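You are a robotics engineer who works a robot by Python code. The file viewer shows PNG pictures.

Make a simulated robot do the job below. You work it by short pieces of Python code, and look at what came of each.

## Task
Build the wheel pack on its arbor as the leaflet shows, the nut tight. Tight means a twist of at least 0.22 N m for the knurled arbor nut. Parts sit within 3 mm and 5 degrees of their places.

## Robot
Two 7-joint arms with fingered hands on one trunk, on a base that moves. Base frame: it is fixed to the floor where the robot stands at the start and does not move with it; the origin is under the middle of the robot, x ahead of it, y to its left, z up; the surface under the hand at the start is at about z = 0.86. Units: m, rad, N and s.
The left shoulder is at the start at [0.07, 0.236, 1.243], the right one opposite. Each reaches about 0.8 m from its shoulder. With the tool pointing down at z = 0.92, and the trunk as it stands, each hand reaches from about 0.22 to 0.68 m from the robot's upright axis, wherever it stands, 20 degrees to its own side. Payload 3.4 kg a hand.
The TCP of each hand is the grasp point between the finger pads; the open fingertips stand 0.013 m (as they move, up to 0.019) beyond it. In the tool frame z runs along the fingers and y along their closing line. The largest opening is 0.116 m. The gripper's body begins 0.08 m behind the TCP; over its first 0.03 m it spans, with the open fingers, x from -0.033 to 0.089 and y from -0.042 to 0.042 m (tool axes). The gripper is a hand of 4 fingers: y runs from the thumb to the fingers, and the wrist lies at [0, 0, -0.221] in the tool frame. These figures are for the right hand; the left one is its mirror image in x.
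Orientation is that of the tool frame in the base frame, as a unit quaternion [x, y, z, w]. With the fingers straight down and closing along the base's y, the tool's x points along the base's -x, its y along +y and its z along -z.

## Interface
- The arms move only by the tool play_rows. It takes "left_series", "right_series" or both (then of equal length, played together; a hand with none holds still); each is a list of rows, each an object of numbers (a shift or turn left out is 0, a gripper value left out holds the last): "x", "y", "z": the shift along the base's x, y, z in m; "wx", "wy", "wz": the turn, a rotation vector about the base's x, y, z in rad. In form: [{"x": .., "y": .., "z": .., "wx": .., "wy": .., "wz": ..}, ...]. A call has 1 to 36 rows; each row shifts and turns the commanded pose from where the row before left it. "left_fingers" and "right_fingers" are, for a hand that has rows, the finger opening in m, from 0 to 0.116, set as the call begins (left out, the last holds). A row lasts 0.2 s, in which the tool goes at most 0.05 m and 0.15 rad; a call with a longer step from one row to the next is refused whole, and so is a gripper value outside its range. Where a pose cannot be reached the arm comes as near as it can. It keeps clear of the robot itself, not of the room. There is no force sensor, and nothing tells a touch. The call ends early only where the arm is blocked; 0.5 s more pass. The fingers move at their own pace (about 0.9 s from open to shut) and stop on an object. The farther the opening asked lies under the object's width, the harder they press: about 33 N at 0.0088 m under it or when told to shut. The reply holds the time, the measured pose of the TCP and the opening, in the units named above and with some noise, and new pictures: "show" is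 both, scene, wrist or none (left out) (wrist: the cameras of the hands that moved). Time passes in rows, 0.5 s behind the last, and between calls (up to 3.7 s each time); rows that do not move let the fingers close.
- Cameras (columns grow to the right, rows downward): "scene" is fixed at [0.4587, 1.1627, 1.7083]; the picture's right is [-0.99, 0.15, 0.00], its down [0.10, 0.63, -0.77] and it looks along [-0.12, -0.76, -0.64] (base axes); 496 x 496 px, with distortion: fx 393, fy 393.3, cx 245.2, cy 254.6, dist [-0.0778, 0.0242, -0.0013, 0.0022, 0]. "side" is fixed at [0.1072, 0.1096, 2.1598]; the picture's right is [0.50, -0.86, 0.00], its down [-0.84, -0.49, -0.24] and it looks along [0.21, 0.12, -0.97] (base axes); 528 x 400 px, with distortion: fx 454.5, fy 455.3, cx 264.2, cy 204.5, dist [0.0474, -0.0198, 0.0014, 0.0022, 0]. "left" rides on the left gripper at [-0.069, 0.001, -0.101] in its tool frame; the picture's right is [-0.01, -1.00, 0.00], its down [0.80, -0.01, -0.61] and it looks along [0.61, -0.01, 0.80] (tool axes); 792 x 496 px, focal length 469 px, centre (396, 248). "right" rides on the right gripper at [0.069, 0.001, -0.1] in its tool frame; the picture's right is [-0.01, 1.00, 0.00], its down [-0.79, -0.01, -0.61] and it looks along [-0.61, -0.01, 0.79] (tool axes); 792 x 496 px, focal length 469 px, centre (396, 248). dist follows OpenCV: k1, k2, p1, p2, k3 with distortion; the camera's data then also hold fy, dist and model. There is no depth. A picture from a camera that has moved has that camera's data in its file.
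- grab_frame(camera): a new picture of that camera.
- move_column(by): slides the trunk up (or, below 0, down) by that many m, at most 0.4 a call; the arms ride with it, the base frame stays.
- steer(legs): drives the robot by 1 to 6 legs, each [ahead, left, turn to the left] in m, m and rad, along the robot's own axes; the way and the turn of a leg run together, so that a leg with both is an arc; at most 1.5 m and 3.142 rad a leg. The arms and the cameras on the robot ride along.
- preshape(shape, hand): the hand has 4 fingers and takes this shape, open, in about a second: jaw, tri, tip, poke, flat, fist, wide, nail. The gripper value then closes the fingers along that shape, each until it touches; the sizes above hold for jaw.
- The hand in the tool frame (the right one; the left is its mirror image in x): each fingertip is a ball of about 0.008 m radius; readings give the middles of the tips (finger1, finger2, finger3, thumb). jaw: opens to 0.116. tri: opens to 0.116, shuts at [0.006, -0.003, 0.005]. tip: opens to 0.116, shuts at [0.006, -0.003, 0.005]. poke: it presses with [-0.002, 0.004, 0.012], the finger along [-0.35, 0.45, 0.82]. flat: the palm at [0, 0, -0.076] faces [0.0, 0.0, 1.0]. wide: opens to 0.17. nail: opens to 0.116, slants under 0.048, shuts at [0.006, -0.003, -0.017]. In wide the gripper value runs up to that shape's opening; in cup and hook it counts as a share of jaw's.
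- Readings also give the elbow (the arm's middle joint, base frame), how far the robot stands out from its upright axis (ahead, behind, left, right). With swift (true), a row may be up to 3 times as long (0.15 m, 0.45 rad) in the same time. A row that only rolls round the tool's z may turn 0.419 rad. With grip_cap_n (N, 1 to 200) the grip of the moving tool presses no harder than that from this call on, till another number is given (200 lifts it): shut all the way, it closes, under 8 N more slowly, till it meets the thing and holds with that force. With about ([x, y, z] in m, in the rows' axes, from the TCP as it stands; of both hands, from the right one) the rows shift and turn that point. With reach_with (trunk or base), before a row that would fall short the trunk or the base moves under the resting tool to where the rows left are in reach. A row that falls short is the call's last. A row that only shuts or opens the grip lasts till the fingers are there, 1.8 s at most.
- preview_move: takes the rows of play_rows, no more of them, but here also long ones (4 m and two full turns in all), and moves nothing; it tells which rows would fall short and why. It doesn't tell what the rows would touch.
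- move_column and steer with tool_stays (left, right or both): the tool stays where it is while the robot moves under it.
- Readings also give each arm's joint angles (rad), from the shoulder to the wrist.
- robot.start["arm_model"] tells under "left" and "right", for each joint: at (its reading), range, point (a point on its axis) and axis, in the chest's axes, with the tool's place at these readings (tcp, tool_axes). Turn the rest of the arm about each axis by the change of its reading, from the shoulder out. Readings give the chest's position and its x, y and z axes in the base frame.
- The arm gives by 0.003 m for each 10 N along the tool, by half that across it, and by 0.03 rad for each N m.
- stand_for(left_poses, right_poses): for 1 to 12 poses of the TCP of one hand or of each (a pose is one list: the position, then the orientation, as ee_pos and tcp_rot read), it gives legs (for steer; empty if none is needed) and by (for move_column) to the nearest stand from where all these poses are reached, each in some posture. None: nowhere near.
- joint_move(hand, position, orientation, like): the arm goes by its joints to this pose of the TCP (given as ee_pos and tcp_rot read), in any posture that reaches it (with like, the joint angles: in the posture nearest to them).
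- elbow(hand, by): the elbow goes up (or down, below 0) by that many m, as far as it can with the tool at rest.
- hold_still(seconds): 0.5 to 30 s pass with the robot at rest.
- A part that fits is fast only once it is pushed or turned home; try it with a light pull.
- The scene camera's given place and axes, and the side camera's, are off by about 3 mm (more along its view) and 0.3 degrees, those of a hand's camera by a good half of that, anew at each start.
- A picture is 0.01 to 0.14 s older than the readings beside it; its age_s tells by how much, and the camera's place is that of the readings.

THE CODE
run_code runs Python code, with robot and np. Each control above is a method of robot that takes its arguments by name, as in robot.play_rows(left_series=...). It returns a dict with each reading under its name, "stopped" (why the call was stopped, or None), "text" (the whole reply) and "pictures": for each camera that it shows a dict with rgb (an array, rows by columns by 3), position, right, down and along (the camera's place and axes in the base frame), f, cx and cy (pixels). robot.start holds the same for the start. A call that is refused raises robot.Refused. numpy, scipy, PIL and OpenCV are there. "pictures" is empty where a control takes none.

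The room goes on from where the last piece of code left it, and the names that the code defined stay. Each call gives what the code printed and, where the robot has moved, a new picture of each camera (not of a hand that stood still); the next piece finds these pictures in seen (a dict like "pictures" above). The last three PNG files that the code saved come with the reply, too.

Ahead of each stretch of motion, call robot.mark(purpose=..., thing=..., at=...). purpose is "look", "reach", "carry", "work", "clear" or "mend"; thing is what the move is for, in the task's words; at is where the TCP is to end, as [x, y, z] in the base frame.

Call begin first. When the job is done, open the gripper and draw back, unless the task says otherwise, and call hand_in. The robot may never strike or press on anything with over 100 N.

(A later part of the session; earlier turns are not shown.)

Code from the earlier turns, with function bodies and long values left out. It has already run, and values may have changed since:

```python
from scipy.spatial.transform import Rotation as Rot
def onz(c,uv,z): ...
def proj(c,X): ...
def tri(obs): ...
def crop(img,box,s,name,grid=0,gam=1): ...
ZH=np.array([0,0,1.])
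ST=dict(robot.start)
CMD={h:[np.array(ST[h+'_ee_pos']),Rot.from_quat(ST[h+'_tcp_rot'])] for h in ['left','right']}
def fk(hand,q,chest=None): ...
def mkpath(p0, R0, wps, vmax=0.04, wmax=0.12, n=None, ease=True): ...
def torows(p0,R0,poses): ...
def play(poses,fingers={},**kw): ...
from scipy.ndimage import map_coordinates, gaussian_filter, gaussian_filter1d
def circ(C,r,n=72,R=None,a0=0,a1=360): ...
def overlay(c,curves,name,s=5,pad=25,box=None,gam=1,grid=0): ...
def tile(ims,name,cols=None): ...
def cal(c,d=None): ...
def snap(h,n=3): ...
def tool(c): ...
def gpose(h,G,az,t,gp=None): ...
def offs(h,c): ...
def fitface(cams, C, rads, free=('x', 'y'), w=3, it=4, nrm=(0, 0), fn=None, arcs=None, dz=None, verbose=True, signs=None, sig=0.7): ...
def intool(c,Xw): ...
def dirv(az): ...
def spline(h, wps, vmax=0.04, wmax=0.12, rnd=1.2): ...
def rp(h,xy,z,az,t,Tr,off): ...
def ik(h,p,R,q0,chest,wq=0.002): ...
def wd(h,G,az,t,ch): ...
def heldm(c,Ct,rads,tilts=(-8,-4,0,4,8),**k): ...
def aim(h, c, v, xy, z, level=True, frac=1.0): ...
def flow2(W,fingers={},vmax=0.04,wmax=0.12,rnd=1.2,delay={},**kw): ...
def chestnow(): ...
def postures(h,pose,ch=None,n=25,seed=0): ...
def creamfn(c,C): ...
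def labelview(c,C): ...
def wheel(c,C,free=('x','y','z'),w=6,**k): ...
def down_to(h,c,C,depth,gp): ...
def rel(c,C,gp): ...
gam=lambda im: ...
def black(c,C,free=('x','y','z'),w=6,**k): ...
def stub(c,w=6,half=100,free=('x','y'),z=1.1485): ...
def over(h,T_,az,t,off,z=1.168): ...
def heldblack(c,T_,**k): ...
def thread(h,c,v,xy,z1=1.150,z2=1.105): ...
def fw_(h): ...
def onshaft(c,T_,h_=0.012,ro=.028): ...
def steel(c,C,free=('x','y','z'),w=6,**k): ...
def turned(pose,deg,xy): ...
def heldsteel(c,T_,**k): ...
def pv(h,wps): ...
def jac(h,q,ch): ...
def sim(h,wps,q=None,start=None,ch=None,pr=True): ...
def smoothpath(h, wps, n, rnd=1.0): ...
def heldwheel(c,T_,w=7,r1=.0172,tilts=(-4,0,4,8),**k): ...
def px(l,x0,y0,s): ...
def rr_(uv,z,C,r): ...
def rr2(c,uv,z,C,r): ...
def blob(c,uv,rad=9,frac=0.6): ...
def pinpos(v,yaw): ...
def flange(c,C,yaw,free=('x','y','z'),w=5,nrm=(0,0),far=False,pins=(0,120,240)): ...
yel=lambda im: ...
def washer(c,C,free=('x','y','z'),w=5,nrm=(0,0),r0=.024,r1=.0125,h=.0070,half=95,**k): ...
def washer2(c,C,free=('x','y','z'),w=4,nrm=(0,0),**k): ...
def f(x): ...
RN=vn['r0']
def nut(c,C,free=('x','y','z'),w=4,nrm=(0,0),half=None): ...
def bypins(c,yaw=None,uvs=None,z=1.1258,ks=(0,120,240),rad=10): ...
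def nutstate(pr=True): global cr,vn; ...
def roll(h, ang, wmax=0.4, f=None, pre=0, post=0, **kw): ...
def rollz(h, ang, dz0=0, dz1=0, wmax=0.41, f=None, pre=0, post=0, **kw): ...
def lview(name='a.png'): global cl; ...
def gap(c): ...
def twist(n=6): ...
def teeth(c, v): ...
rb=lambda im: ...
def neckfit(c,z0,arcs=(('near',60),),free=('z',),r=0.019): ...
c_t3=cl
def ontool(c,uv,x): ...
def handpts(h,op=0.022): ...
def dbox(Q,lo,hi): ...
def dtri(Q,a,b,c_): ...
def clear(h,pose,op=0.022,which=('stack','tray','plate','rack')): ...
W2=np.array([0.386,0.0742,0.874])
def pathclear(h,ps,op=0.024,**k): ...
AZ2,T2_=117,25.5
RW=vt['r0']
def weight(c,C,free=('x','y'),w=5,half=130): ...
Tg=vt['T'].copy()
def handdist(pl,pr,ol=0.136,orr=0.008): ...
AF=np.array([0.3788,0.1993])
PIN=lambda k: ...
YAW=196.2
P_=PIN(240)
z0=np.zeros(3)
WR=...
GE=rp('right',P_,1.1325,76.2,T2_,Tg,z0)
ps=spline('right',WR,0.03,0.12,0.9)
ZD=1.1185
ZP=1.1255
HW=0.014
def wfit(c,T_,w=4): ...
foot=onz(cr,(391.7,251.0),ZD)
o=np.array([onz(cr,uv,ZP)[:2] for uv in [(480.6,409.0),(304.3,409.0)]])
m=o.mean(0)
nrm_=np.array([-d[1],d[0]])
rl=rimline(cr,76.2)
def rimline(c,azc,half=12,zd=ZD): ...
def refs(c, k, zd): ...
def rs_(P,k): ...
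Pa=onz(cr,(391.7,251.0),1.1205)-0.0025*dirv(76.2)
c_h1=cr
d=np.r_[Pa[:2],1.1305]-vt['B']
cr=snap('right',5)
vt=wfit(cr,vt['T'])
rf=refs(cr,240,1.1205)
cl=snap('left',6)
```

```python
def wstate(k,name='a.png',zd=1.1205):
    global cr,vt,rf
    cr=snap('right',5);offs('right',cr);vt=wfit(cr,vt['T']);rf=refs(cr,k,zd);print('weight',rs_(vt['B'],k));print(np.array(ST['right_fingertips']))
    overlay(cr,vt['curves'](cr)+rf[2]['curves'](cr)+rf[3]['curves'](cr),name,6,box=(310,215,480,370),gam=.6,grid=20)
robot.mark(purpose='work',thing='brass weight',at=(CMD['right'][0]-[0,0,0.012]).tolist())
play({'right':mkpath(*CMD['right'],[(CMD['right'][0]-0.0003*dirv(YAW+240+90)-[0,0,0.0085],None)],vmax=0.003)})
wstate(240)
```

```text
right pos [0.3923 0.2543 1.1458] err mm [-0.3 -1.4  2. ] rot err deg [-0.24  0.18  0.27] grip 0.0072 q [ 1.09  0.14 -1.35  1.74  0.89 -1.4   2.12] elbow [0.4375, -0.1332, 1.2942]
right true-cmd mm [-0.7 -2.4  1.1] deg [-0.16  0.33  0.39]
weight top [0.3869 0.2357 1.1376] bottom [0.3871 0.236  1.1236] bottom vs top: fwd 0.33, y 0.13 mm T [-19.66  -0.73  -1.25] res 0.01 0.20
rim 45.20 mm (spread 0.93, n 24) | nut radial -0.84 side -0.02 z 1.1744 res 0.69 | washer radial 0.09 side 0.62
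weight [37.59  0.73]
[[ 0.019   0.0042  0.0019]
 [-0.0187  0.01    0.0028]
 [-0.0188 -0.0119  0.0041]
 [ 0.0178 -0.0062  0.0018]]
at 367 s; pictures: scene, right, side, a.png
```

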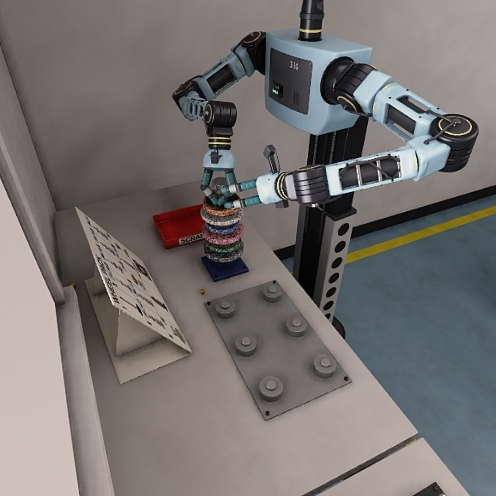

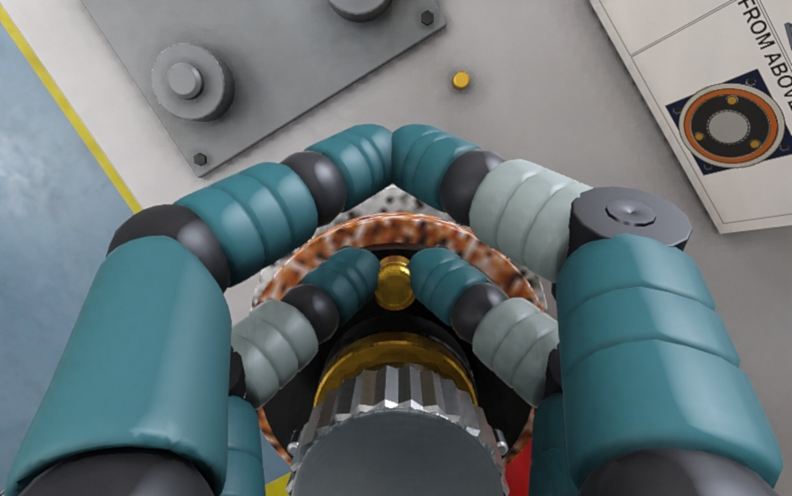

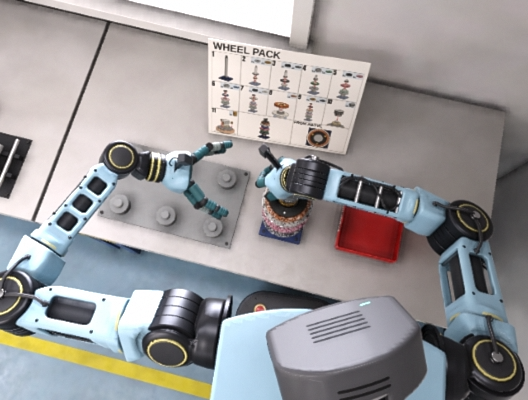

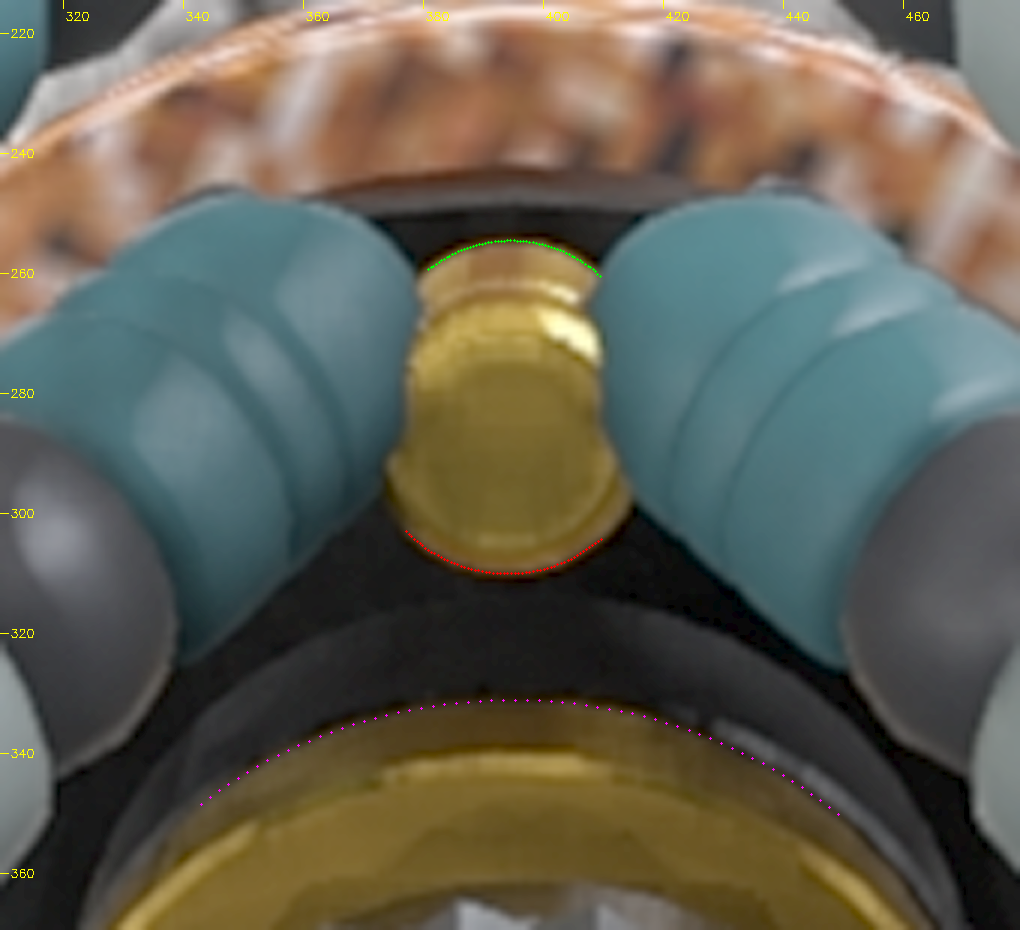

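```python
def discfit(c,k,sides=(103,128),show=False):
    az=YAW+k;rb_=lambda im:im[...,0]
    v=fitface([c],np.r_[AF,1.1187],[.0462,.0462,.0462],dz=[.0007,.0007,.0085],arcs=[(az+sides[0],az+sides[1]),(az-sides[1],az-sides[0]),(az-9,az+9)],fn=rb_,free=('x','y','z'),w=4)
    return v
c_h3=cr
for c in (c_h1,cr):
    v=discfit(c,240);w_=wfit(c,vt['T']);d=w_['B']-v['C'];print('   weight bottom over disc %.1f mm, radial %.2f, side %.2f'%(d[2]*1e3,d@dirv(YAW+240)*1e3,d@dirv(YAW+330)*1e3))
    if c is c_h1:
        f_=onz(c,(391.7,251.0),v['z'])-0.0025*dirv(76.2)-v['C'];print('   pin radial %.2f side %.2f'%(f_@dirv(YAW+240)*1e3,f_@dirv(YAW+330)*1e3))
overlay(cr,v['curves'](cr)+[np.array([v['C']+0.0388*dirv(YAW+k)+ZH*dz for k in (0,120) for dz in (0,.0073)])],'a.png',5,box=(250,220,550,496),gam=.6,grid=20);
cl=snap('left',6);crop(cl,(300,60,440,180),8,'b.png',gam=.6,grid=10);
```

```text
[0.3792 0.1996 1.12  ] tilt deg [0. 0.] {} res 0.25 180
weight top [0.39   0.239  1.1655] bottom [0.3902 0.2392 1.1515] bottom vs top: fwd 0.27, y 0.13 mm T [-19.45  -0.72  -1.15] res 0.25 0.04
   weight bottom over disc 31.6 mm, radial 41.09, side -1.24
   pin radial 39.04 side 0.15
[0.3782 0.1987 1.12  ] tilt deg [0. 0.] {} res 0.24 180
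weight top [0.3869 0.2357 1.1376] bottom [0.3871 0.236  1.1236] bottom vs top: fwd 0.33, y 0.12 mm T [-19.66  -0.72  -1.25] res 0.01 0.20
   weight bottom over disc 3.6 mm, radial 38.35, side 0.31
at 367 s; pictures: a.png, b.png
```

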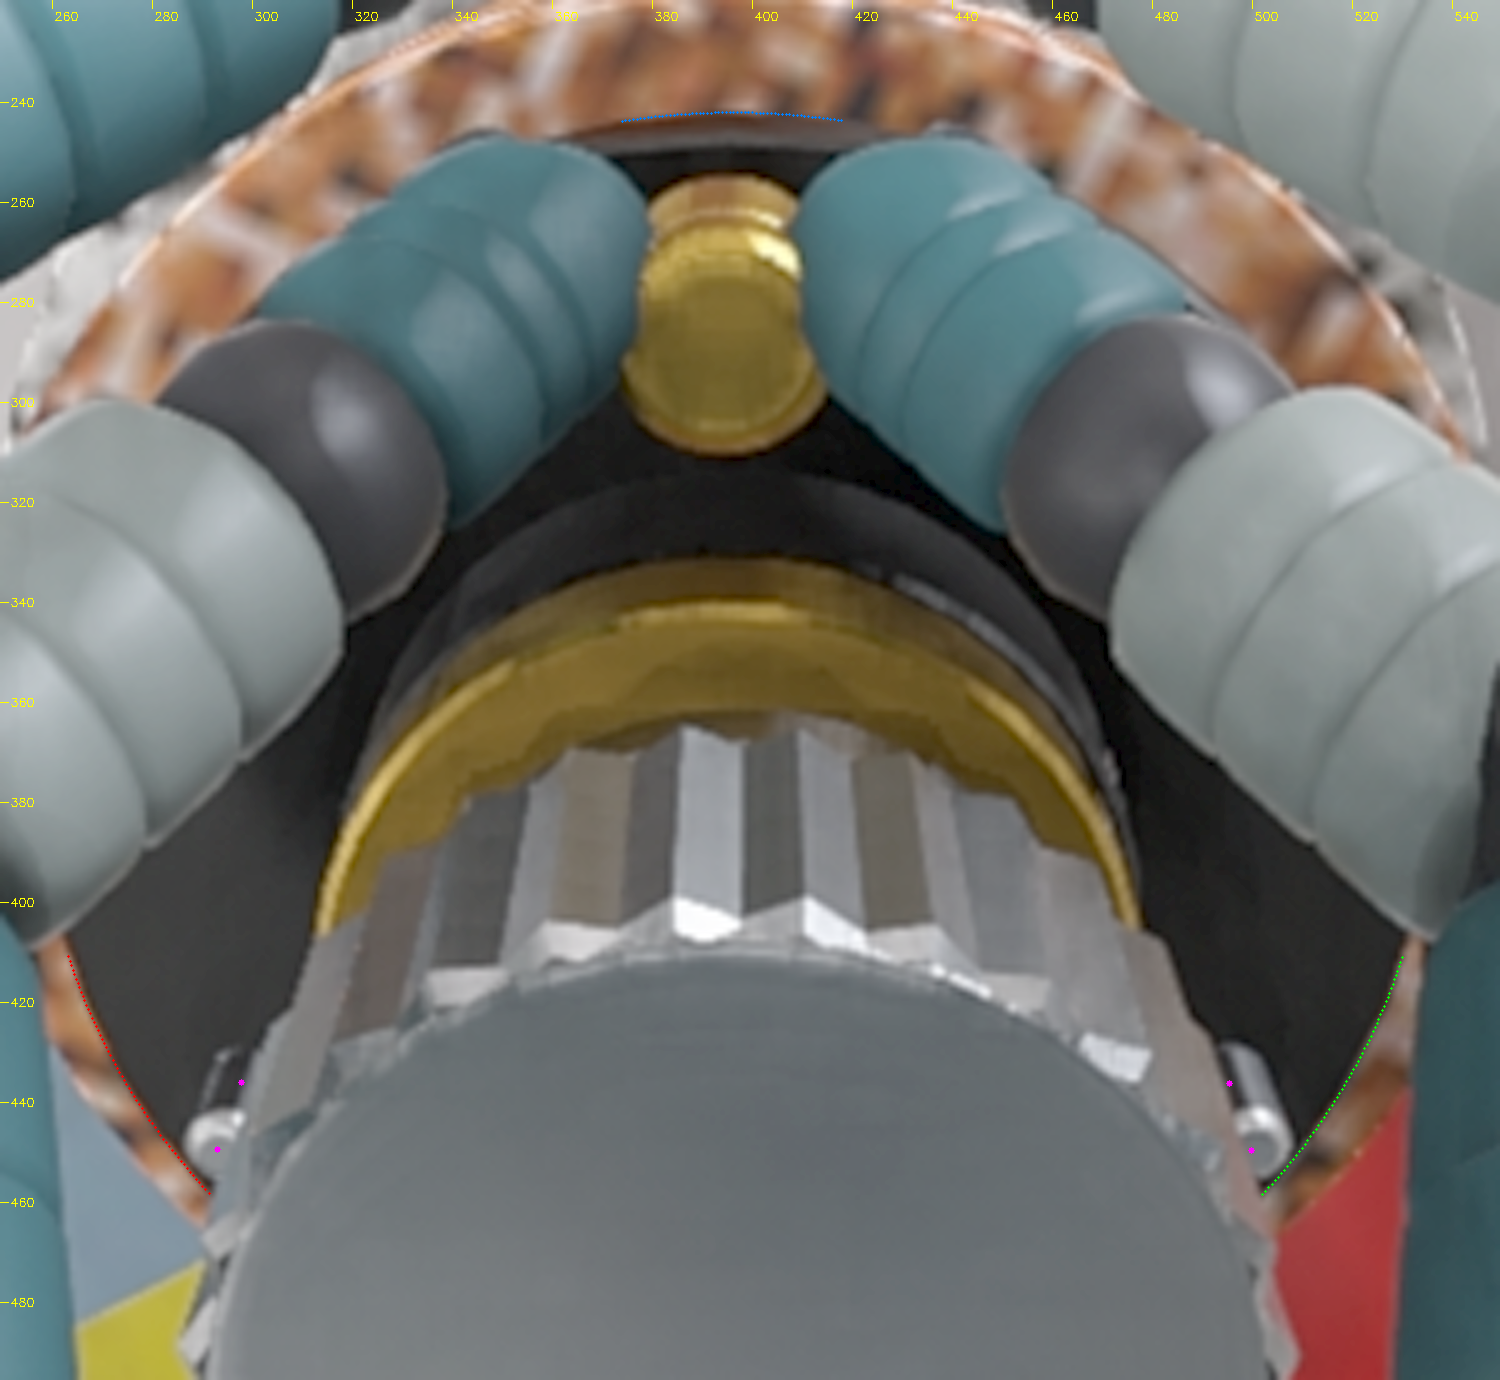

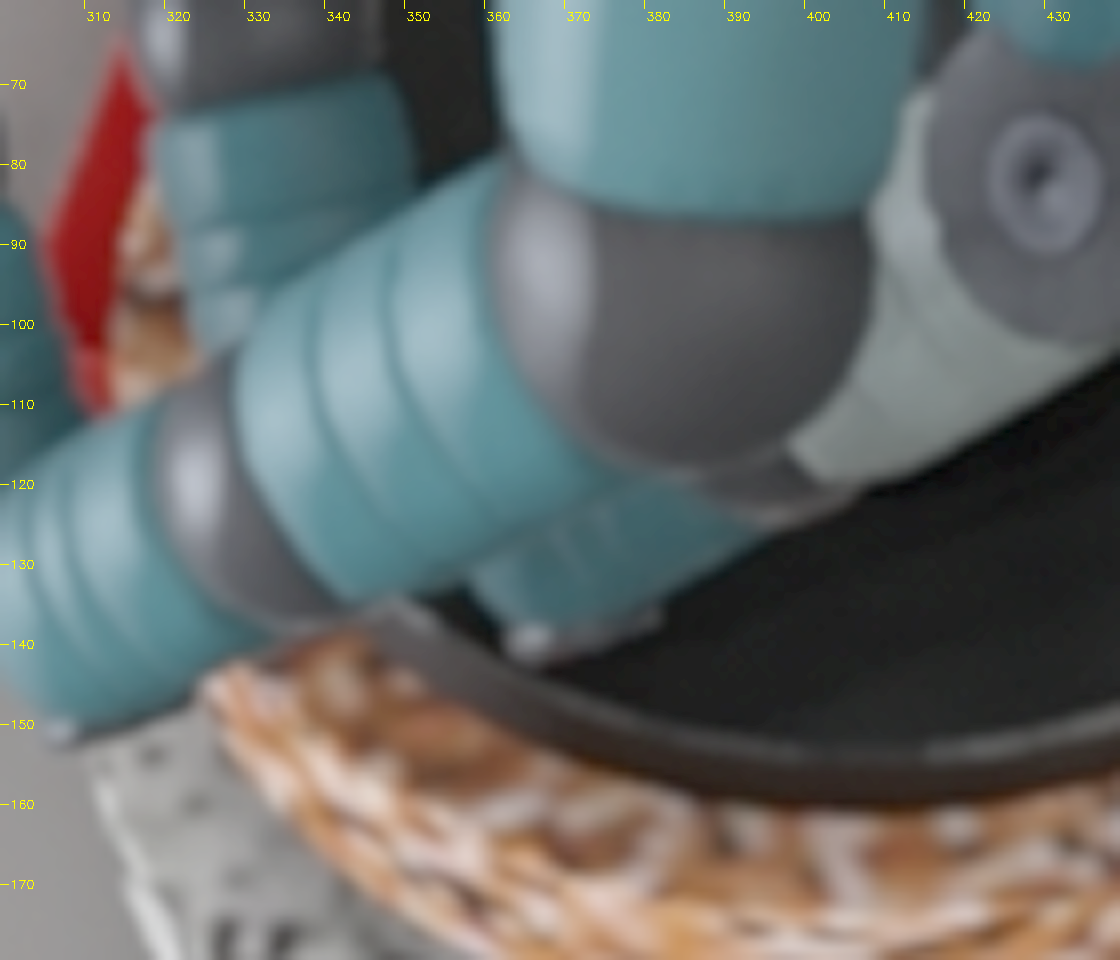

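```python
def wstate(k,name='a.png',h='right',sides=(103,128)):
    global cr,cl,vt,vd
    c=snap(h,5)
    if h=='right':cr=c
    else:cl=c
    offs(h,c);vt=wfit(c,vt['T']);vd=discfit(c,k,sides);d=vt['B']-vd['C']
    print('   weight bottom over disc %.1f mm, radial %.2f, side %.2f'%(d[2]*1e3,d@dirv(YAW+k)*1e3,d@dirv(YAW+k+90)*1e3));print(np.array(ST[h+'_fingertips']))
    overlay(c,vt['curves'](c)+vd['curves'](c),name,4,box=(250,215,550,470),gam=.6,grid=20);return d
play({'right':mkpath(*CMD['right'],[(CMD['right'][0]+0.0008*dirv(YAW+240)-[0,0,0.007],None)],vmax=0.0025)})
wstate(240)
```

```text
right pos [0.3926 0.2553 1.1395] err mm [-0.2 -1.2  2.7] rot err deg [-0.23  0.04  0.14] grip 0.0072 q [ 1.08  0.14 -1.35  1.74  0.88 -1.39  2.12] elbow [0.438, -0.1343, 1.2916]
right true-cmd mm [-1.  -2.7  3.8] deg [-0.13  0.29  0.3 ]
weight top [0.3869 0.2359 1.1334] bottom [0.3869 0.2358 1.1194] bottom vs top: fwd -0.10, y 0.07 mm T [-19.87  -0.61  -1.35] res 0.01 0.24
[0.3781 0.1987 1.121 ] tilt deg [0. 0.] {} res 0.22 179
   weight bottom over disc -1.7 mm, radial 38.12, side 0.26
[[ 0.019   0.0042  0.0019]
 [-0.0187  0.01    0.0028]
 [-0.0188 -0.0119  0.0041]
 [ 0.0178 -0.0062  0.0018]]
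at 368 s; pictures: scene, right, side, a.png
```

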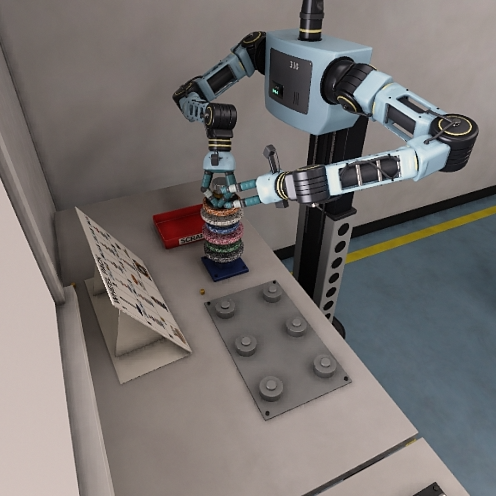

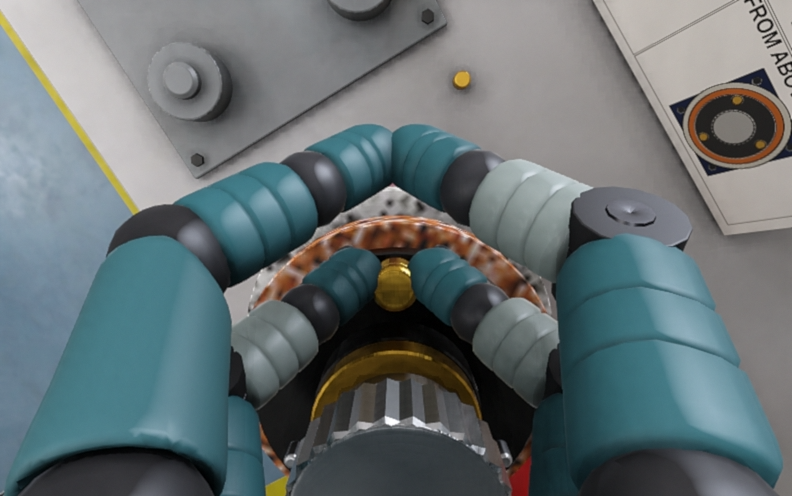

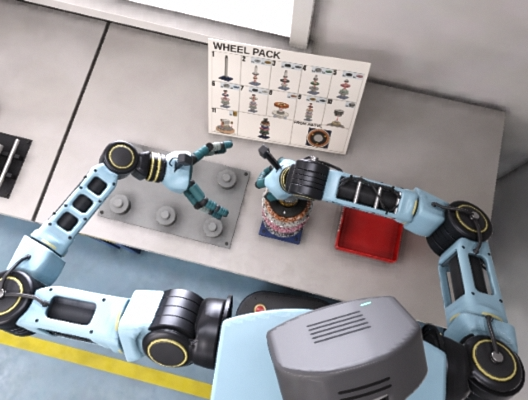

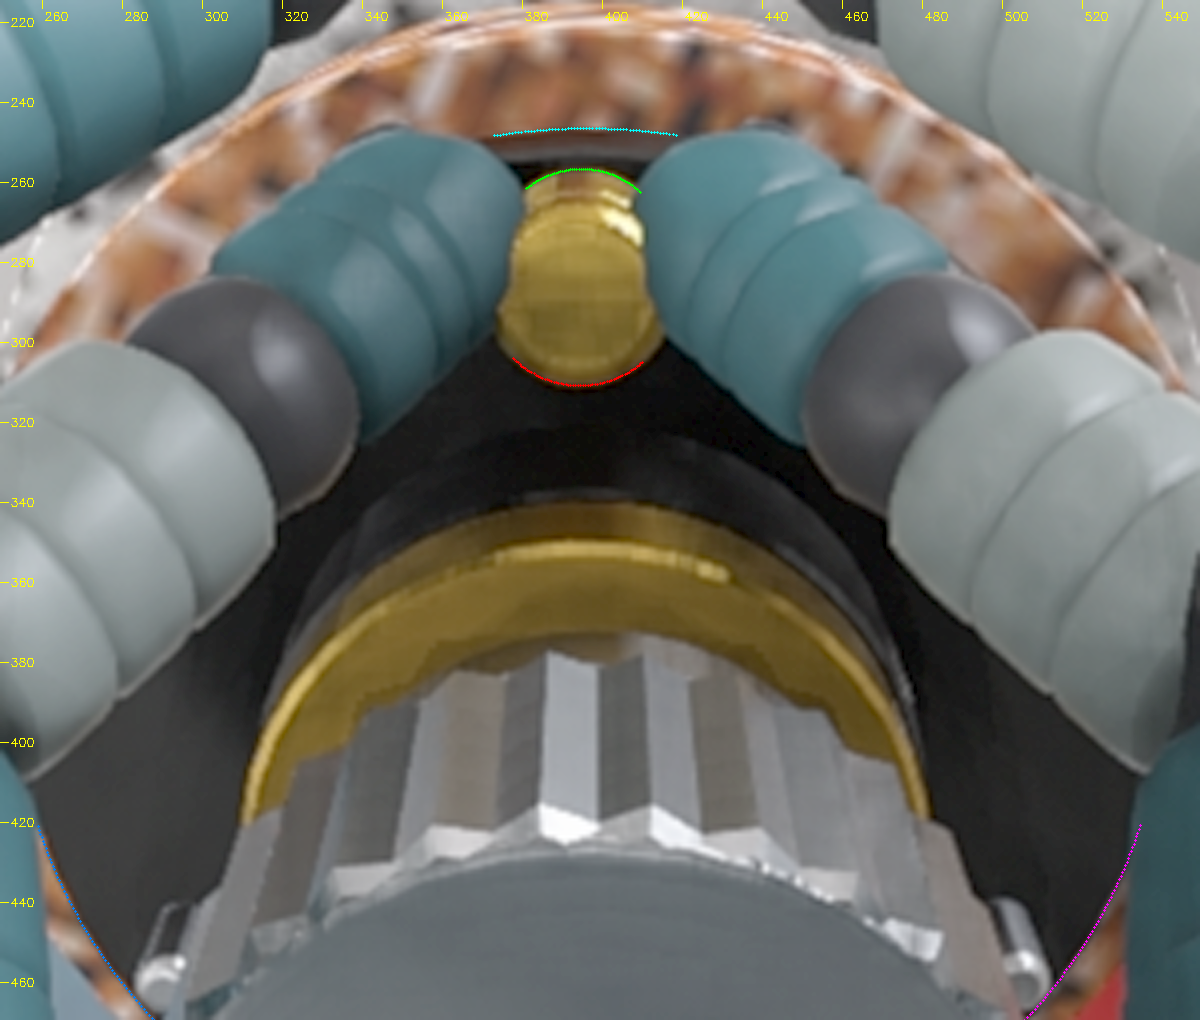

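```python
play({'right':mkpath(*CMD['right'],[(CMD['right'][0]-[0,0,0.003],None)],vmax=0.002)})
wstate(240)
v_=fitface([cr],vt['C'],[RW,RW-0.001],dz=[.001,0],arcs=[('far',45),('near',45)],fn=lambda im:im[...,0],free=('x','y','z'),w=2)
```

```text
right pos [0.3913 0.256  1.1387] err mm [-1.5 -0.5  4.9] rot err deg [-0.22  0.16  0.34] grip 0.0074 q [ 1.08  0.14 -1.35  1.73  0.88 -1.39  2.12] elbow [0.4381, -0.1332, 1.2927]
right true-cmd mm [-1.3 -2.6  6.3] deg [-0.13  0.32  0.32]
weight top [0.3867 0.2359 1.1329] bottom [0.3867 0.2358 1.1189] bottom vs top: fwd -0.09, y 0.04 mm T [-19.97  -0.4   -1.4 ] res 0.02 0.05
[0.3782 0.1988 1.1213] tilt deg [0. 0.] {} res 0.25 180
   weight bottom over disc -2.4 mm, radial 37.98, side 0.57
[[ 0.019   0.0042  0.0019]
 [-0.0187  0.0108  0.0027]
 [-0.0193 -0.0115  0.0031]
 [ 0.0178 -0.0062  0.0018]]
[0.3872 0.238  1.1389] tilt deg [0. 0.] {} res 0.22 120
at 369 s; pictures: scene, side, a.png
```

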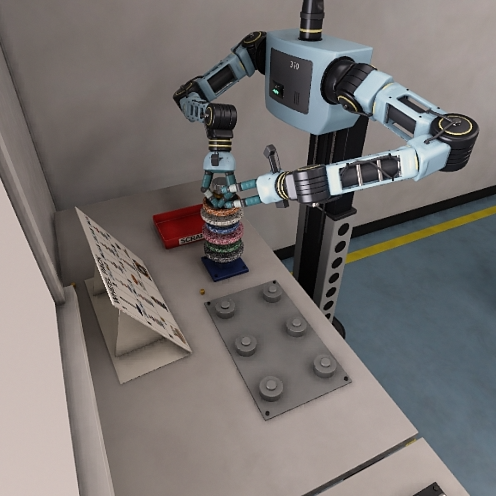

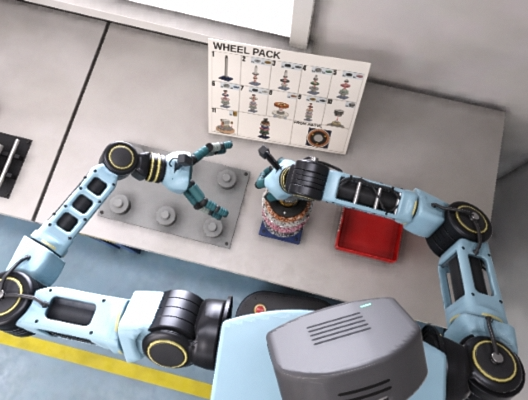

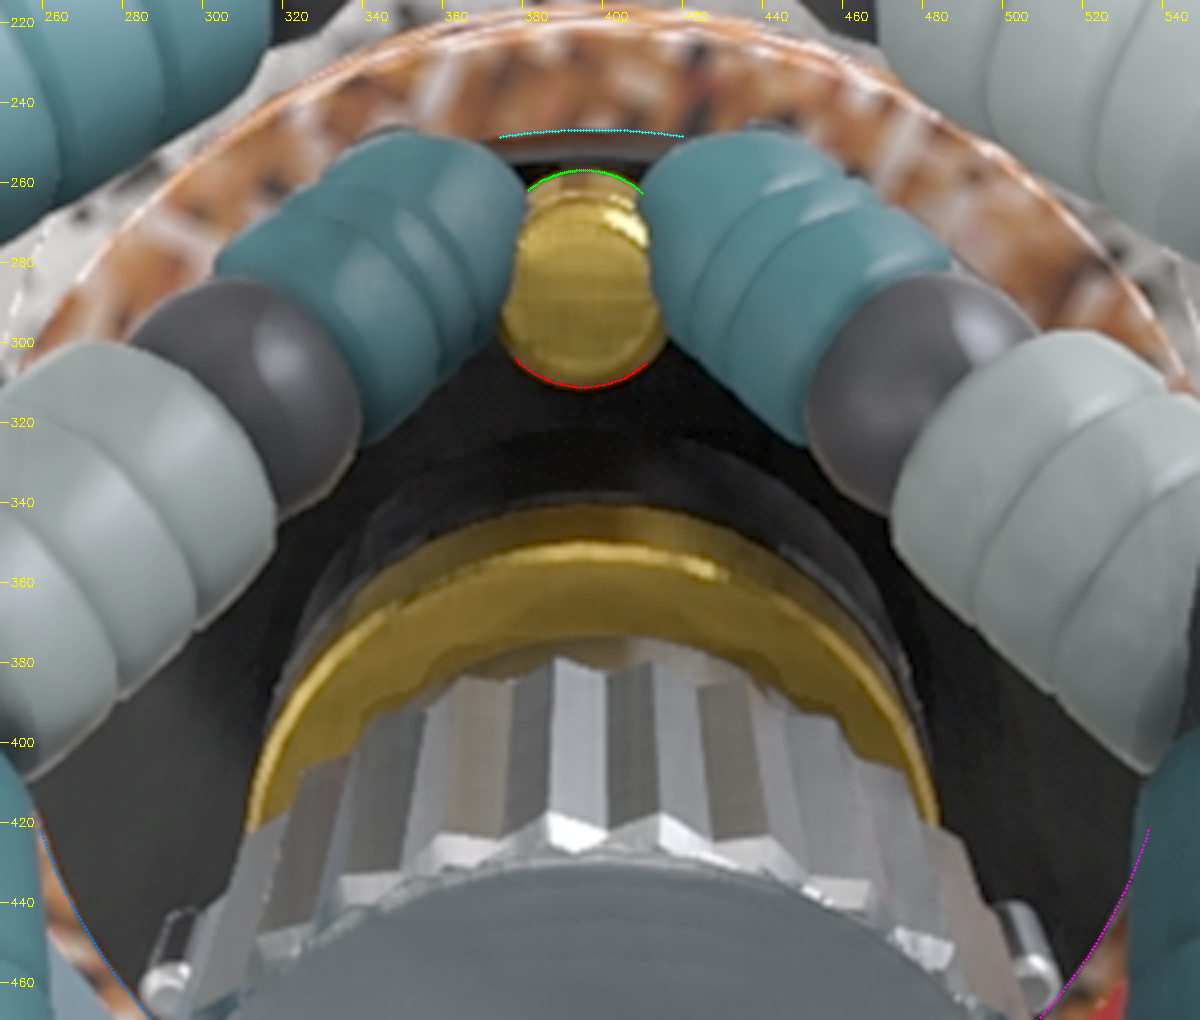

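```python
play({'right':mkpath(*CMD['right'],[(CMD['right'][0]+[0,0,0.0095],None)],vmax=0.004)})
wstate(240)
```

```text
right pos [0.3927 0.255  1.1416] err mm [-0.1 -1.5 -1.7] rot err deg [-0.24  0.18  0.27] grip 0.0074 q [ 1.09  0.14 -1.35  1.74  0.88 -1.4   2.12] elbow [0.4367, -0.1319, 1.2932]
right true-cmd mm [-0.7  0.  -3.1] deg [-0.08  0.26  0.44]
weight top [0.3873 0.2387 1.1329] bottom [0.3874 0.239  1.1189] bottom vs top: fwd 0.30, y 0.07 mm T [-19.78  -0.57  -1.31] res 0.01 0.24
[0.378  0.1989 1.1176] tilt deg [0. 0.] {} res 0.26 180
   weight bottom over disc 1.4 mm, radial 41.20, side 0.41
[[ 0.019   0.0042  0.0019]
 [-0.0187  0.0108  0.0027]
 [-0.0191 -0.0122  0.0038]
 [ 0.0178 -0.0062  0.0018]]
at 370 s; pictures: scene, side, a.png
```

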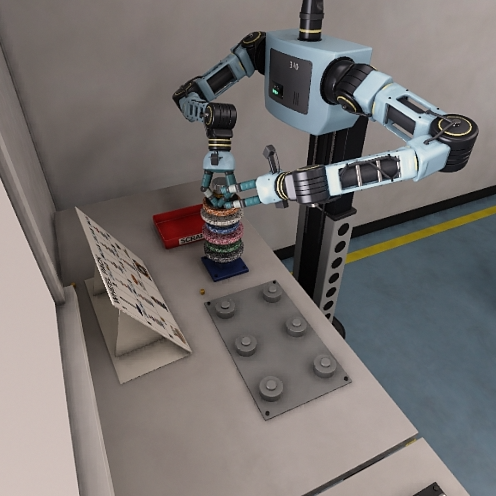

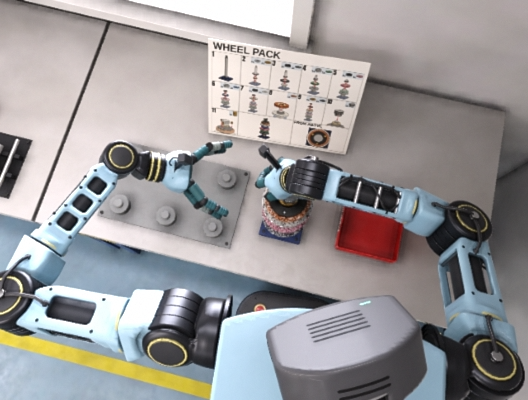

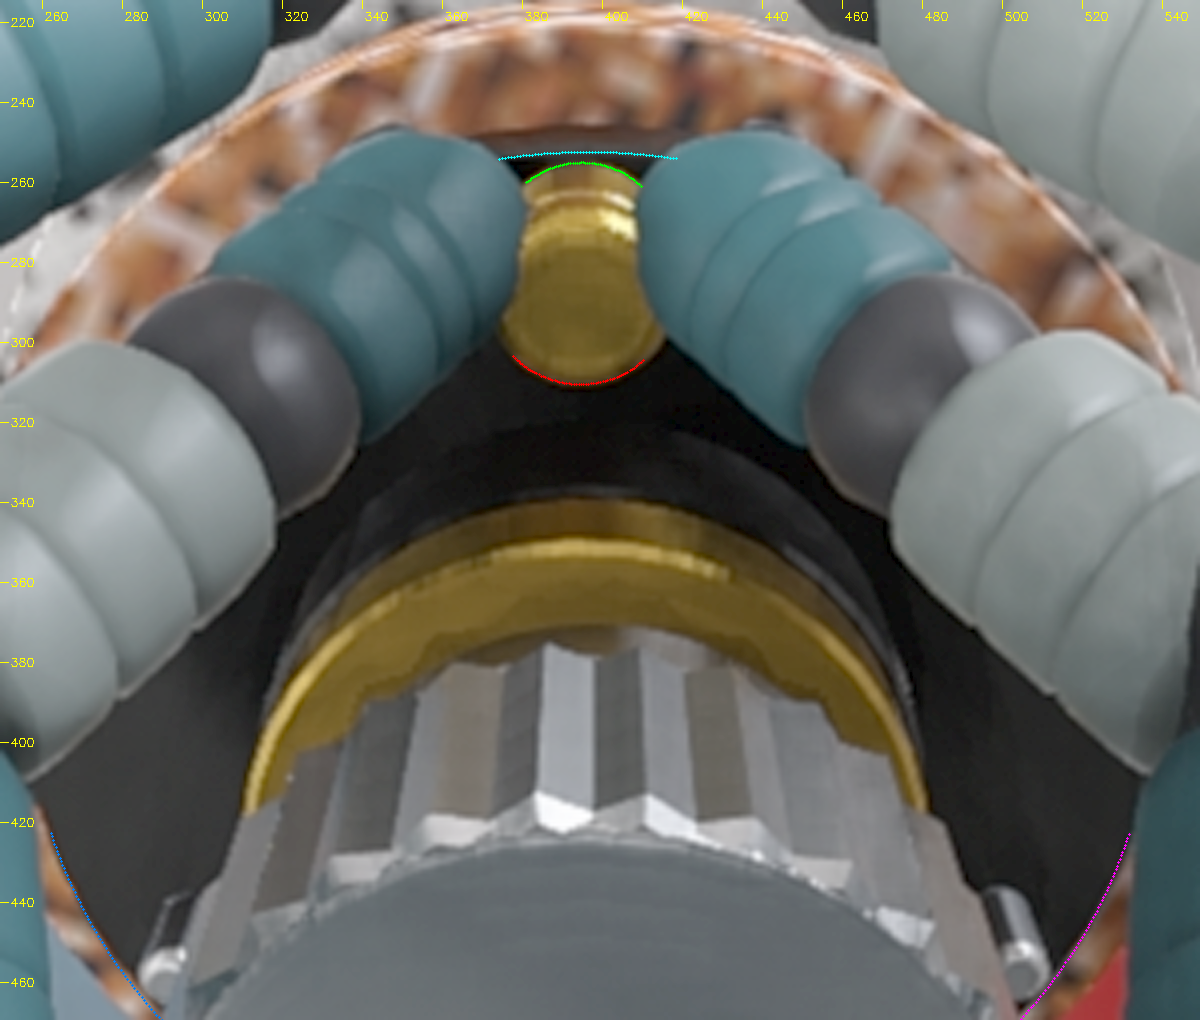

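```python
robot.mark(purpose='clear',thing='brass weight',at=[0.52,0.0,1.2])
play({'right':[tuple(CMD['right'])]*2},{'right':0.024});print(np.array(ST['right_fingertips']))
cr=snap('right',5);c_p1=cr
W1a,e=tri([(c_h1,(455.3,87.0)),(c_t3,(273.8,316.3))]);print(W1a,e,onz(c_h1,(455.3,87.0),0.874),onz(c_t3,(273.8,316.3),0.874))
W1=np.array([0.4592,0.3155,0.874]);AZ1,T1_=-48,18
WR=[(CMD['right'][0]+[0,0,0.075]+0.003*dirv(76),CMD['right'][1]),gpose('right',[0.43,0.12,1.215],85,25),gpose('right',[0.53,-0.02,1.17],90,25)]
WL=[gpose('left',[0.385,0.37,1.08],-55,42),gpose('left',W1-0.02*dirv(AZ1)+[0,0,0.10],AZ1,T1_+3),gpose('left',W1-0.005*dirv(AZ1)+[0,0,0.026],AZ1,T1_)]
P_=PIN(120)
WLB=[gpose('left',W1-[0,0,0.005],AZ1,T1_),gpose('left',W1+[0,0,0.12],AZ1,T1_),gpose('left',[0.45,0.27,1.2],AZ1,T1_),gpose('left',P_+[0,0,0.08],-44,T1_),gpose('left',P_,-44,T1_)]
sim('right',WR);print();sim('left',WL+WLB);pv('right',WR);pv('left',WL);pv('left',WL+WLB)
pathclear('right',spline('right',WR,0.03,0.12,0.7),0.024,which=('side',));pathclear('left',spline('left',WL+WLB[:1],0.03,0.12,0.7),0.028,which=('stack','rack','leaf'))
crop(cr,(310,215,480,370),6,'a.png',gam=.6,grid=20);
```

```text
right pos [0.3938 0.255  1.1447] err mm [ 1.  -1.5  1.4] rot err deg [-0.24  0.18  0.27] grip 0.0242 q [ 1.09  0.14 -1.34  1.74  0.88 -1.4   2.12] elbow [0.4392, -0.1337, 1.2935]
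[[ 0.0188  0.0198  0.0048]
 [-0.0192  0.0201  0.0036]
 [-0.0188 -0.0202  0.0055]
 [ 0.018  -0.0198  0.0048]]
[0.4604 0.3146 0.8687] [array([ 0.2, -0.4]), array([ 0.4, -0.1])] [0.4593 0.3138 0.874 ] [0.4587 0.3156 0.874 ]
[0.394 0.259 1.218] [ 1.2   0.08 -1.23  1.74  1.   -1.54  2.13] err 0.0001 elbow [ 0.45 -0.11  1.32]
[0.431 0.135 1.228] [ 1.12  0.54 -1.09  2.1   1.21 -1.55  1.87] err 0.0002 elbow [ 0.46 -0.24  1.32]
[ 0.53  -0.005  1.183] [ 0.91  1.06 -0.93  2.07  1.45 -1.34  1.27] err 0.0002 elbow [ 0.42 -0.38  1.33]

[0.391 0.361 1.096] [-1.12  2.09  0.48  1.76  2.78 -0.59 -0.09] err 0.0004 elbow [0.07 0.49 1.46]
[0.456 0.319 0.985] [-1.14  2.57  0.31  1.78  2.86 -0.2   0.21] err 0.0697 elbow [0.18 0.44 1.49]
[0.467 0.307 0.911] [-1.14  2.57  0.26  1.83  2.86 -0.14  0.19] err 0.1385 elbow [0.18 0.44 1.49]
[0.47  0.303 0.88 ] [-1.14  2.57  0.26  1.79  2.86 -0.22  0.19] err 0.1676 elbow [0.18 0.44 1.49]
[0.47  0.303 1.005] [-1.14  2.57  0.34  1.76  2.86 -0.23  0.23] err 0.0751 elbow [0.18 0.44 1.49]
[0.461 0.258 1.211] [-0.7   2.57  0.4   1.89  2.86 -0.59  0.49] err 0.0635 elbow [0.13 0.41 1.58]
[0.419 0.161 1.216] [-0.6   2.57  0.45  2.17  2.86 -0.43  0.69] err 0.0888 elbow [0.12 0.41 1.59]
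[0.419 0.161 1.136] [-0.88  2.57  0.43  2.13  2.86 -0.2   0.5 ] err 0.0949 elbow [0.16 0.42 1.54]
right every row is in reach
left every row is in reach
left left hand would fall short: row 7, 8 (row 7: the arm would meet the other arm; short by 0.064 m and 0.035 rad; the last pose is in reach with the trunk moved by -0.25 m; with reach_with the robot looks for a place from which the rows are in reach)
least clearance mm (row): {'nut': (11.5, 0)} of 15
least clearance mm (row): {'stack': (17.9, 13), 'rack': (15.7, 14), 'leaf': (68.1, 14)} of 15
at 372 s; pictures: scene, right, side, a.png
```

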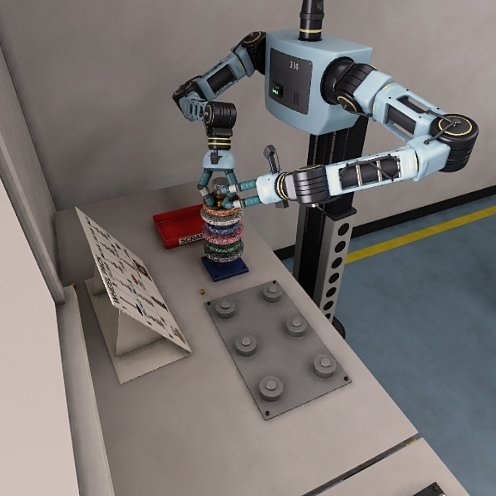

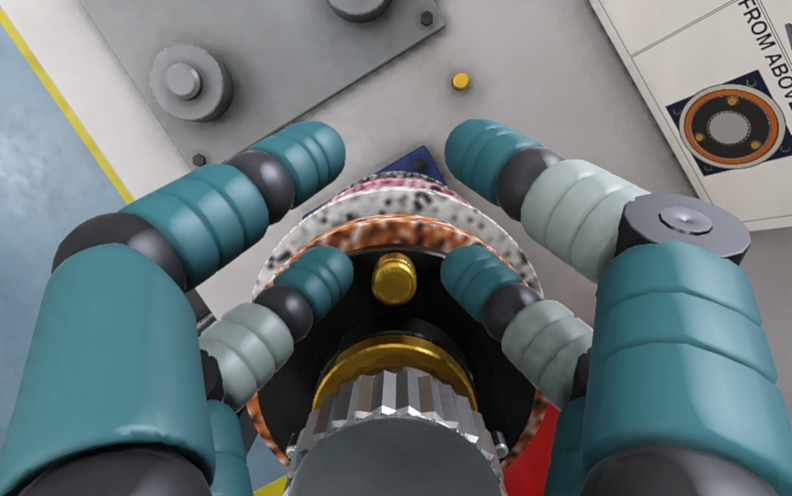

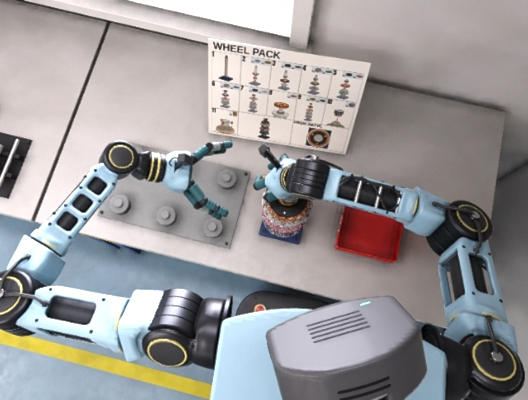

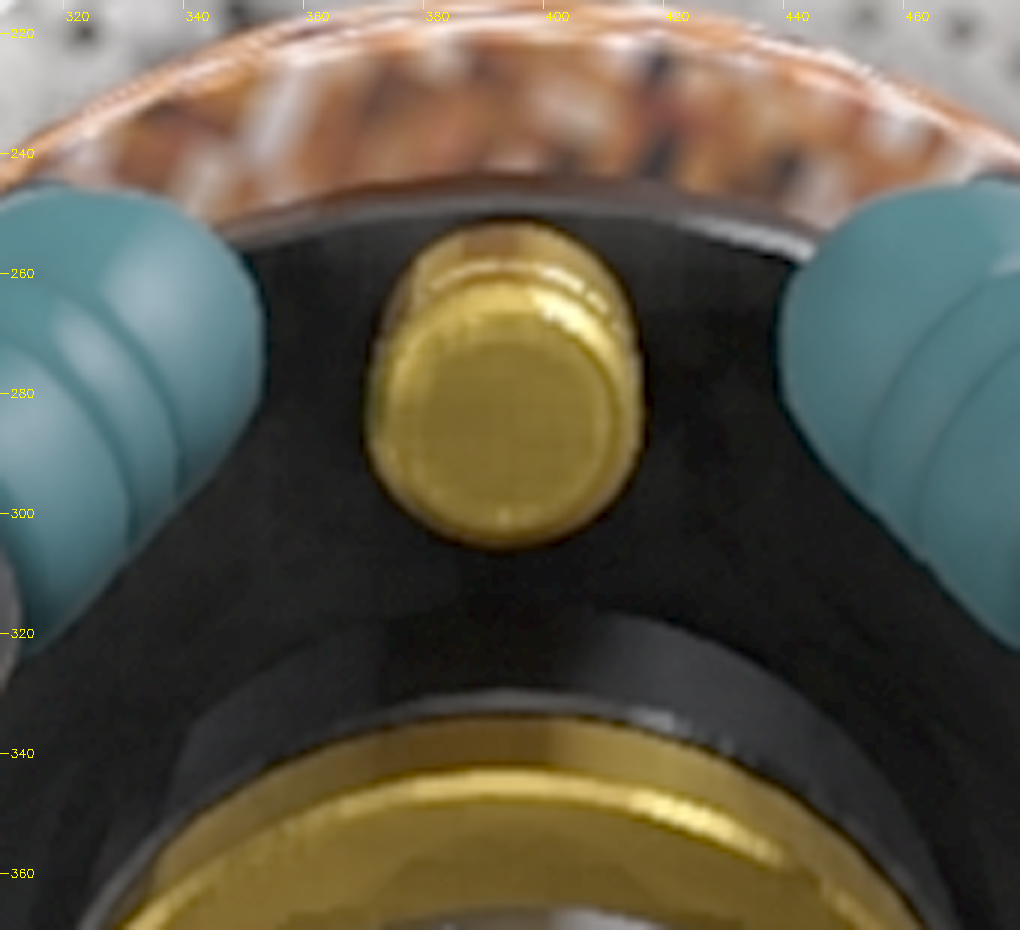

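```python
tg=gpose('left',W1-0.02*dirv(AZ1)+[0,0,0.10],AZ1,T1_+3)
PS=postures('left',tg,n=30)
q0=np.array(ST['left_joint angles'])
for q,e in PS[::2]: print(np.round(q,2),np.round(e,2))
def jpath(h,q0,q1,n=20,ch=None):
    ch=ch or chestnow();out=[]
    for s in np.linspace(0,1,n):
        t,M,_=fk(h,q0+(q1-q0)*s,ch);out.append((t,Rot.from_matrix(M)))
    return out
qg,e=ik('left',*tg,np.array([0.3,0.85,-0.5,1.6,1.5,-0.9,0.5]),chestnow(),wq=0.0005);print(np.round(qg,2),e,fk('left',qg)[2][3])
jp=jpath('left',q0,qg);print(np.round([p for p,R in jp[::3]],3));pathclear('left',jp,0.136,which=('stack','rack','leaf'))
sim('left',WL[2:]+WLB,q=qg,start=tg);
```

```text
[ 0.3   0.19 -0.18  1.48  0.56 -1.56  0.54] [0.11 0.3  1.17]
[ 0.35  0.36 -0.37  1.48  0.74 -1.47  0.66] [0.1  0.34 1.18]
[ 0.53  0.61 -0.76  1.48 -2.12  1.26 -2.3 ] [0.1  0.4  1.22]
[ 0.64  0.69 -0.94  1.48  1.14 -1.17  0.89] [0.11 0.42 1.24]
[ 0.88  0.77 -1.3   1.48 -1.82  1.   -2.18] [0.12 0.44 1.28]
[ 1.32  0.76 -1.93  1.48  1.64 -0.71  0.99] [0.15 0.45 1.35]
[ 1.68  0.54 -2.51  1.48  2.23 -0.41  0.77] [0.21 0.43 1.42]
[ 0.55  0.63 -0.8   1.48  1.05 -1.24  0.85] 1.739745806748618e-06 [0.1018 0.4059 1.2266]
[[0.315 0.326 1.221]
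 [0.315 0.366 1.172]
 [0.32  0.384 1.12 ]
 [0.335 0.382 1.07 ]
 [0.361 0.366 1.028]
 [0.397 0.343 0.998]
 [0.44  0.323 0.985]]
least clearance mm (row): {'stack': (-7.3, 18), 'rack': (93.1, 17), 'leaf': (90.1, 19)} of 20
[0.467 0.307 0.911] [ 0.57  0.46 -0.88  1.19  0.97 -1.11  0.77] err 0.0003 elbow [0.13 0.37 1.21]
[0.47  0.303 0.88 ] [ 0.58  0.39 -0.89  1.03  0.97 -1.04  0.7 ] err 0.0002 elbow [0.14 0.36 1.21]
[0.47  0.303 1.005] [ 0.63  0.57 -0.83  1.48  1.   -1.33  0.93] err 0.0001 elbow [0.12 0.4  1.23]
[0.461 0.258 1.211] [ 0.9   0.55 -0.71  1.83  1.18 -1.8   1.27] err 0.0001 elbow [0.17 0.42 1.28]
[0.419 0.161 1.216] [ 0.87  0.43 -0.81  2.08  1.09 -1.87  1.65] err 0.0001 elbow [0.18 0.39 1.26]
[0.419 0.161 1.136] [ 0.72  0.49 -0.91  2.05  0.94 -1.68  1.57] err 0.0001 elbow [0.15 0.39 1.24]
at 372 s; pictures: none, as the robot has not moved
```

```python
sim('left',jp[2::3]+[tg]+WL[2:]+WLB[:1]);
ps=spline('left',jp[3::4]+WL[2:],0.03,0.11,0.7)
pathclear('left',ps[:5],0.136,which=('stack','rack','leaf'));pathclear('left',ps,0.028,which=('stack','rack','leaf'))
r=robot.preview_move(left_series=torows(*CMD['left'],ps));print(r['text'][:600])
```

```text
[0.315 0.355 1.189] [-0.77  1.42  0.48  1.97  2.43 -1.03  0.09] err 0.0001 elbow [-0.08  0.47  1.38]
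[0.317 0.38  1.137] [-0.81  1.53  0.36  1.88  2.47 -0.89  0.05] err 0.0004 elbow [-0.06  0.48  1.39]
[0.329 0.385 1.086] [-1.04  1.81  0.36  1.8   2.77 -0.69 -0.12] err 0.0004 elbow [-0.    0.49  1.43]
[0.351 0.372 1.041] [-1.13  2.01  0.35  1.8   2.83 -0.51 -0.05] err 0.0174 elbow [0.05 0.49 1.44]
[0.384 0.351 1.007] [-1.13  2.29  0.31  1.83  2.83 -0.33  0.14] err 0.0405 elbow [0.12 0.47 1.47]
[0.425 0.329 0.988] [-1.13  2.57  0.28  1.83  2.86 -0.17  0.27] err 0.0881 elbow [0.18 0.44 1.49]
[0.456 0.319 0.985] [-1.13  2.57  0.3   1.79  2.86 -0.19  0.21] err 0.0711 elbow [0.18 0.44 1.49]
[0.467 0.307 0.911] [-1.13  2.57  0.26  1.83  2.86 -0.14  0.2 ] err 0.1401 elbow [0.18 0.44 1.49]
[0.47  0.303 0.88 ] [-1.13  2.57  0.26  1.79  2.86 -0.23  0.19] err 0.1695 elbow [0.18 0.44 1.49]
least clearance mm (row): {'stack': (96.7, 4), 'rack': (204.1, 4), 'leaf': (274.2, 4)} of 5
least clearance mm (row): {'stack': (19.8, 15), 'rack': (29.7, 15), 'leaf': (82.8, 15)} of 16
every row is in reach
left fingertips at the last pose, as now bent (base frame): [[0.534, 0.344, 0.919], [0.509, 0.37, 0.907], [0.398, 0.27, 0.907], [0.422, 0.243, 0.919]]
at 372 s; pictures: scene, side
```

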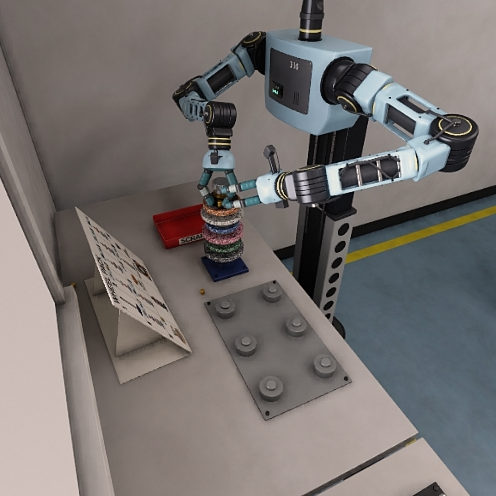

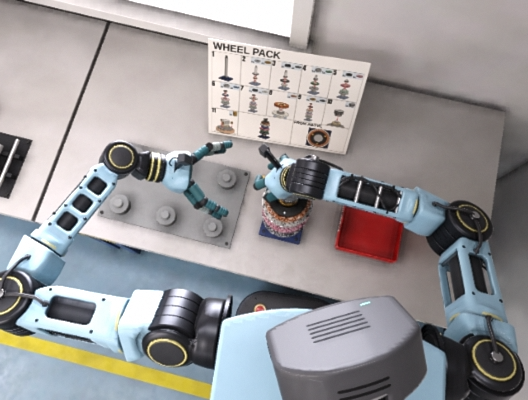

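```python
play({'right':spline('right',WR,0.034,0.12,0.7)})
cl=snap('left',8);c_p1l=cl
vd=fitface([cl],np.r_[AF,1.1187],[.0462,.024],dz=[.0085,-.015],arcs=[('near',70),('near',60)],fn=lambda im:im[...,0],free=('x','y'),w=4)
Pw=vd['C']+0.039*dirv(YAW+240)
vq=fitface([cl],Pw+ZH*0.014,[RW,RW],dz=[.001,HW-.0006],arcs=[('far',80),('near',70)],fn=yel,free=('z',),w=3)
print('weight underside over the disc %.1f mm'%((vq['z']-HW-1.1187)*1e3))
tile([crop(cl,(325,85,395,150),13,None,gam=.6,grid=10),overlay(cl,vq['curves'](cl)+[circ(Pw,RW,40)],None,13,box=(325,85,395,150),gam=.6)],'a.png')
```

```text
right pos [ 0.5304 -0.005   1.1823] err mm [ 0.4 -0.1 -0.3] rot err deg [ 0.07 -0.1   0.06] grip 0.0241 q [ 0.91  1.07 -0.92  2.08  1.45 -1.34  1.27] elbow [0.4166, -0.3827, 1.3346]
[0.3784 0.2007 1.1187] tilt deg [0. 0.] {} res 0.66 120
[0.3877 0.2386 1.1325] tilt deg [0. 0.] {} res 0.25 120
weight underside over the disc -0.2 mm
at 375 s; pictures: scene, right, side, a.png
```

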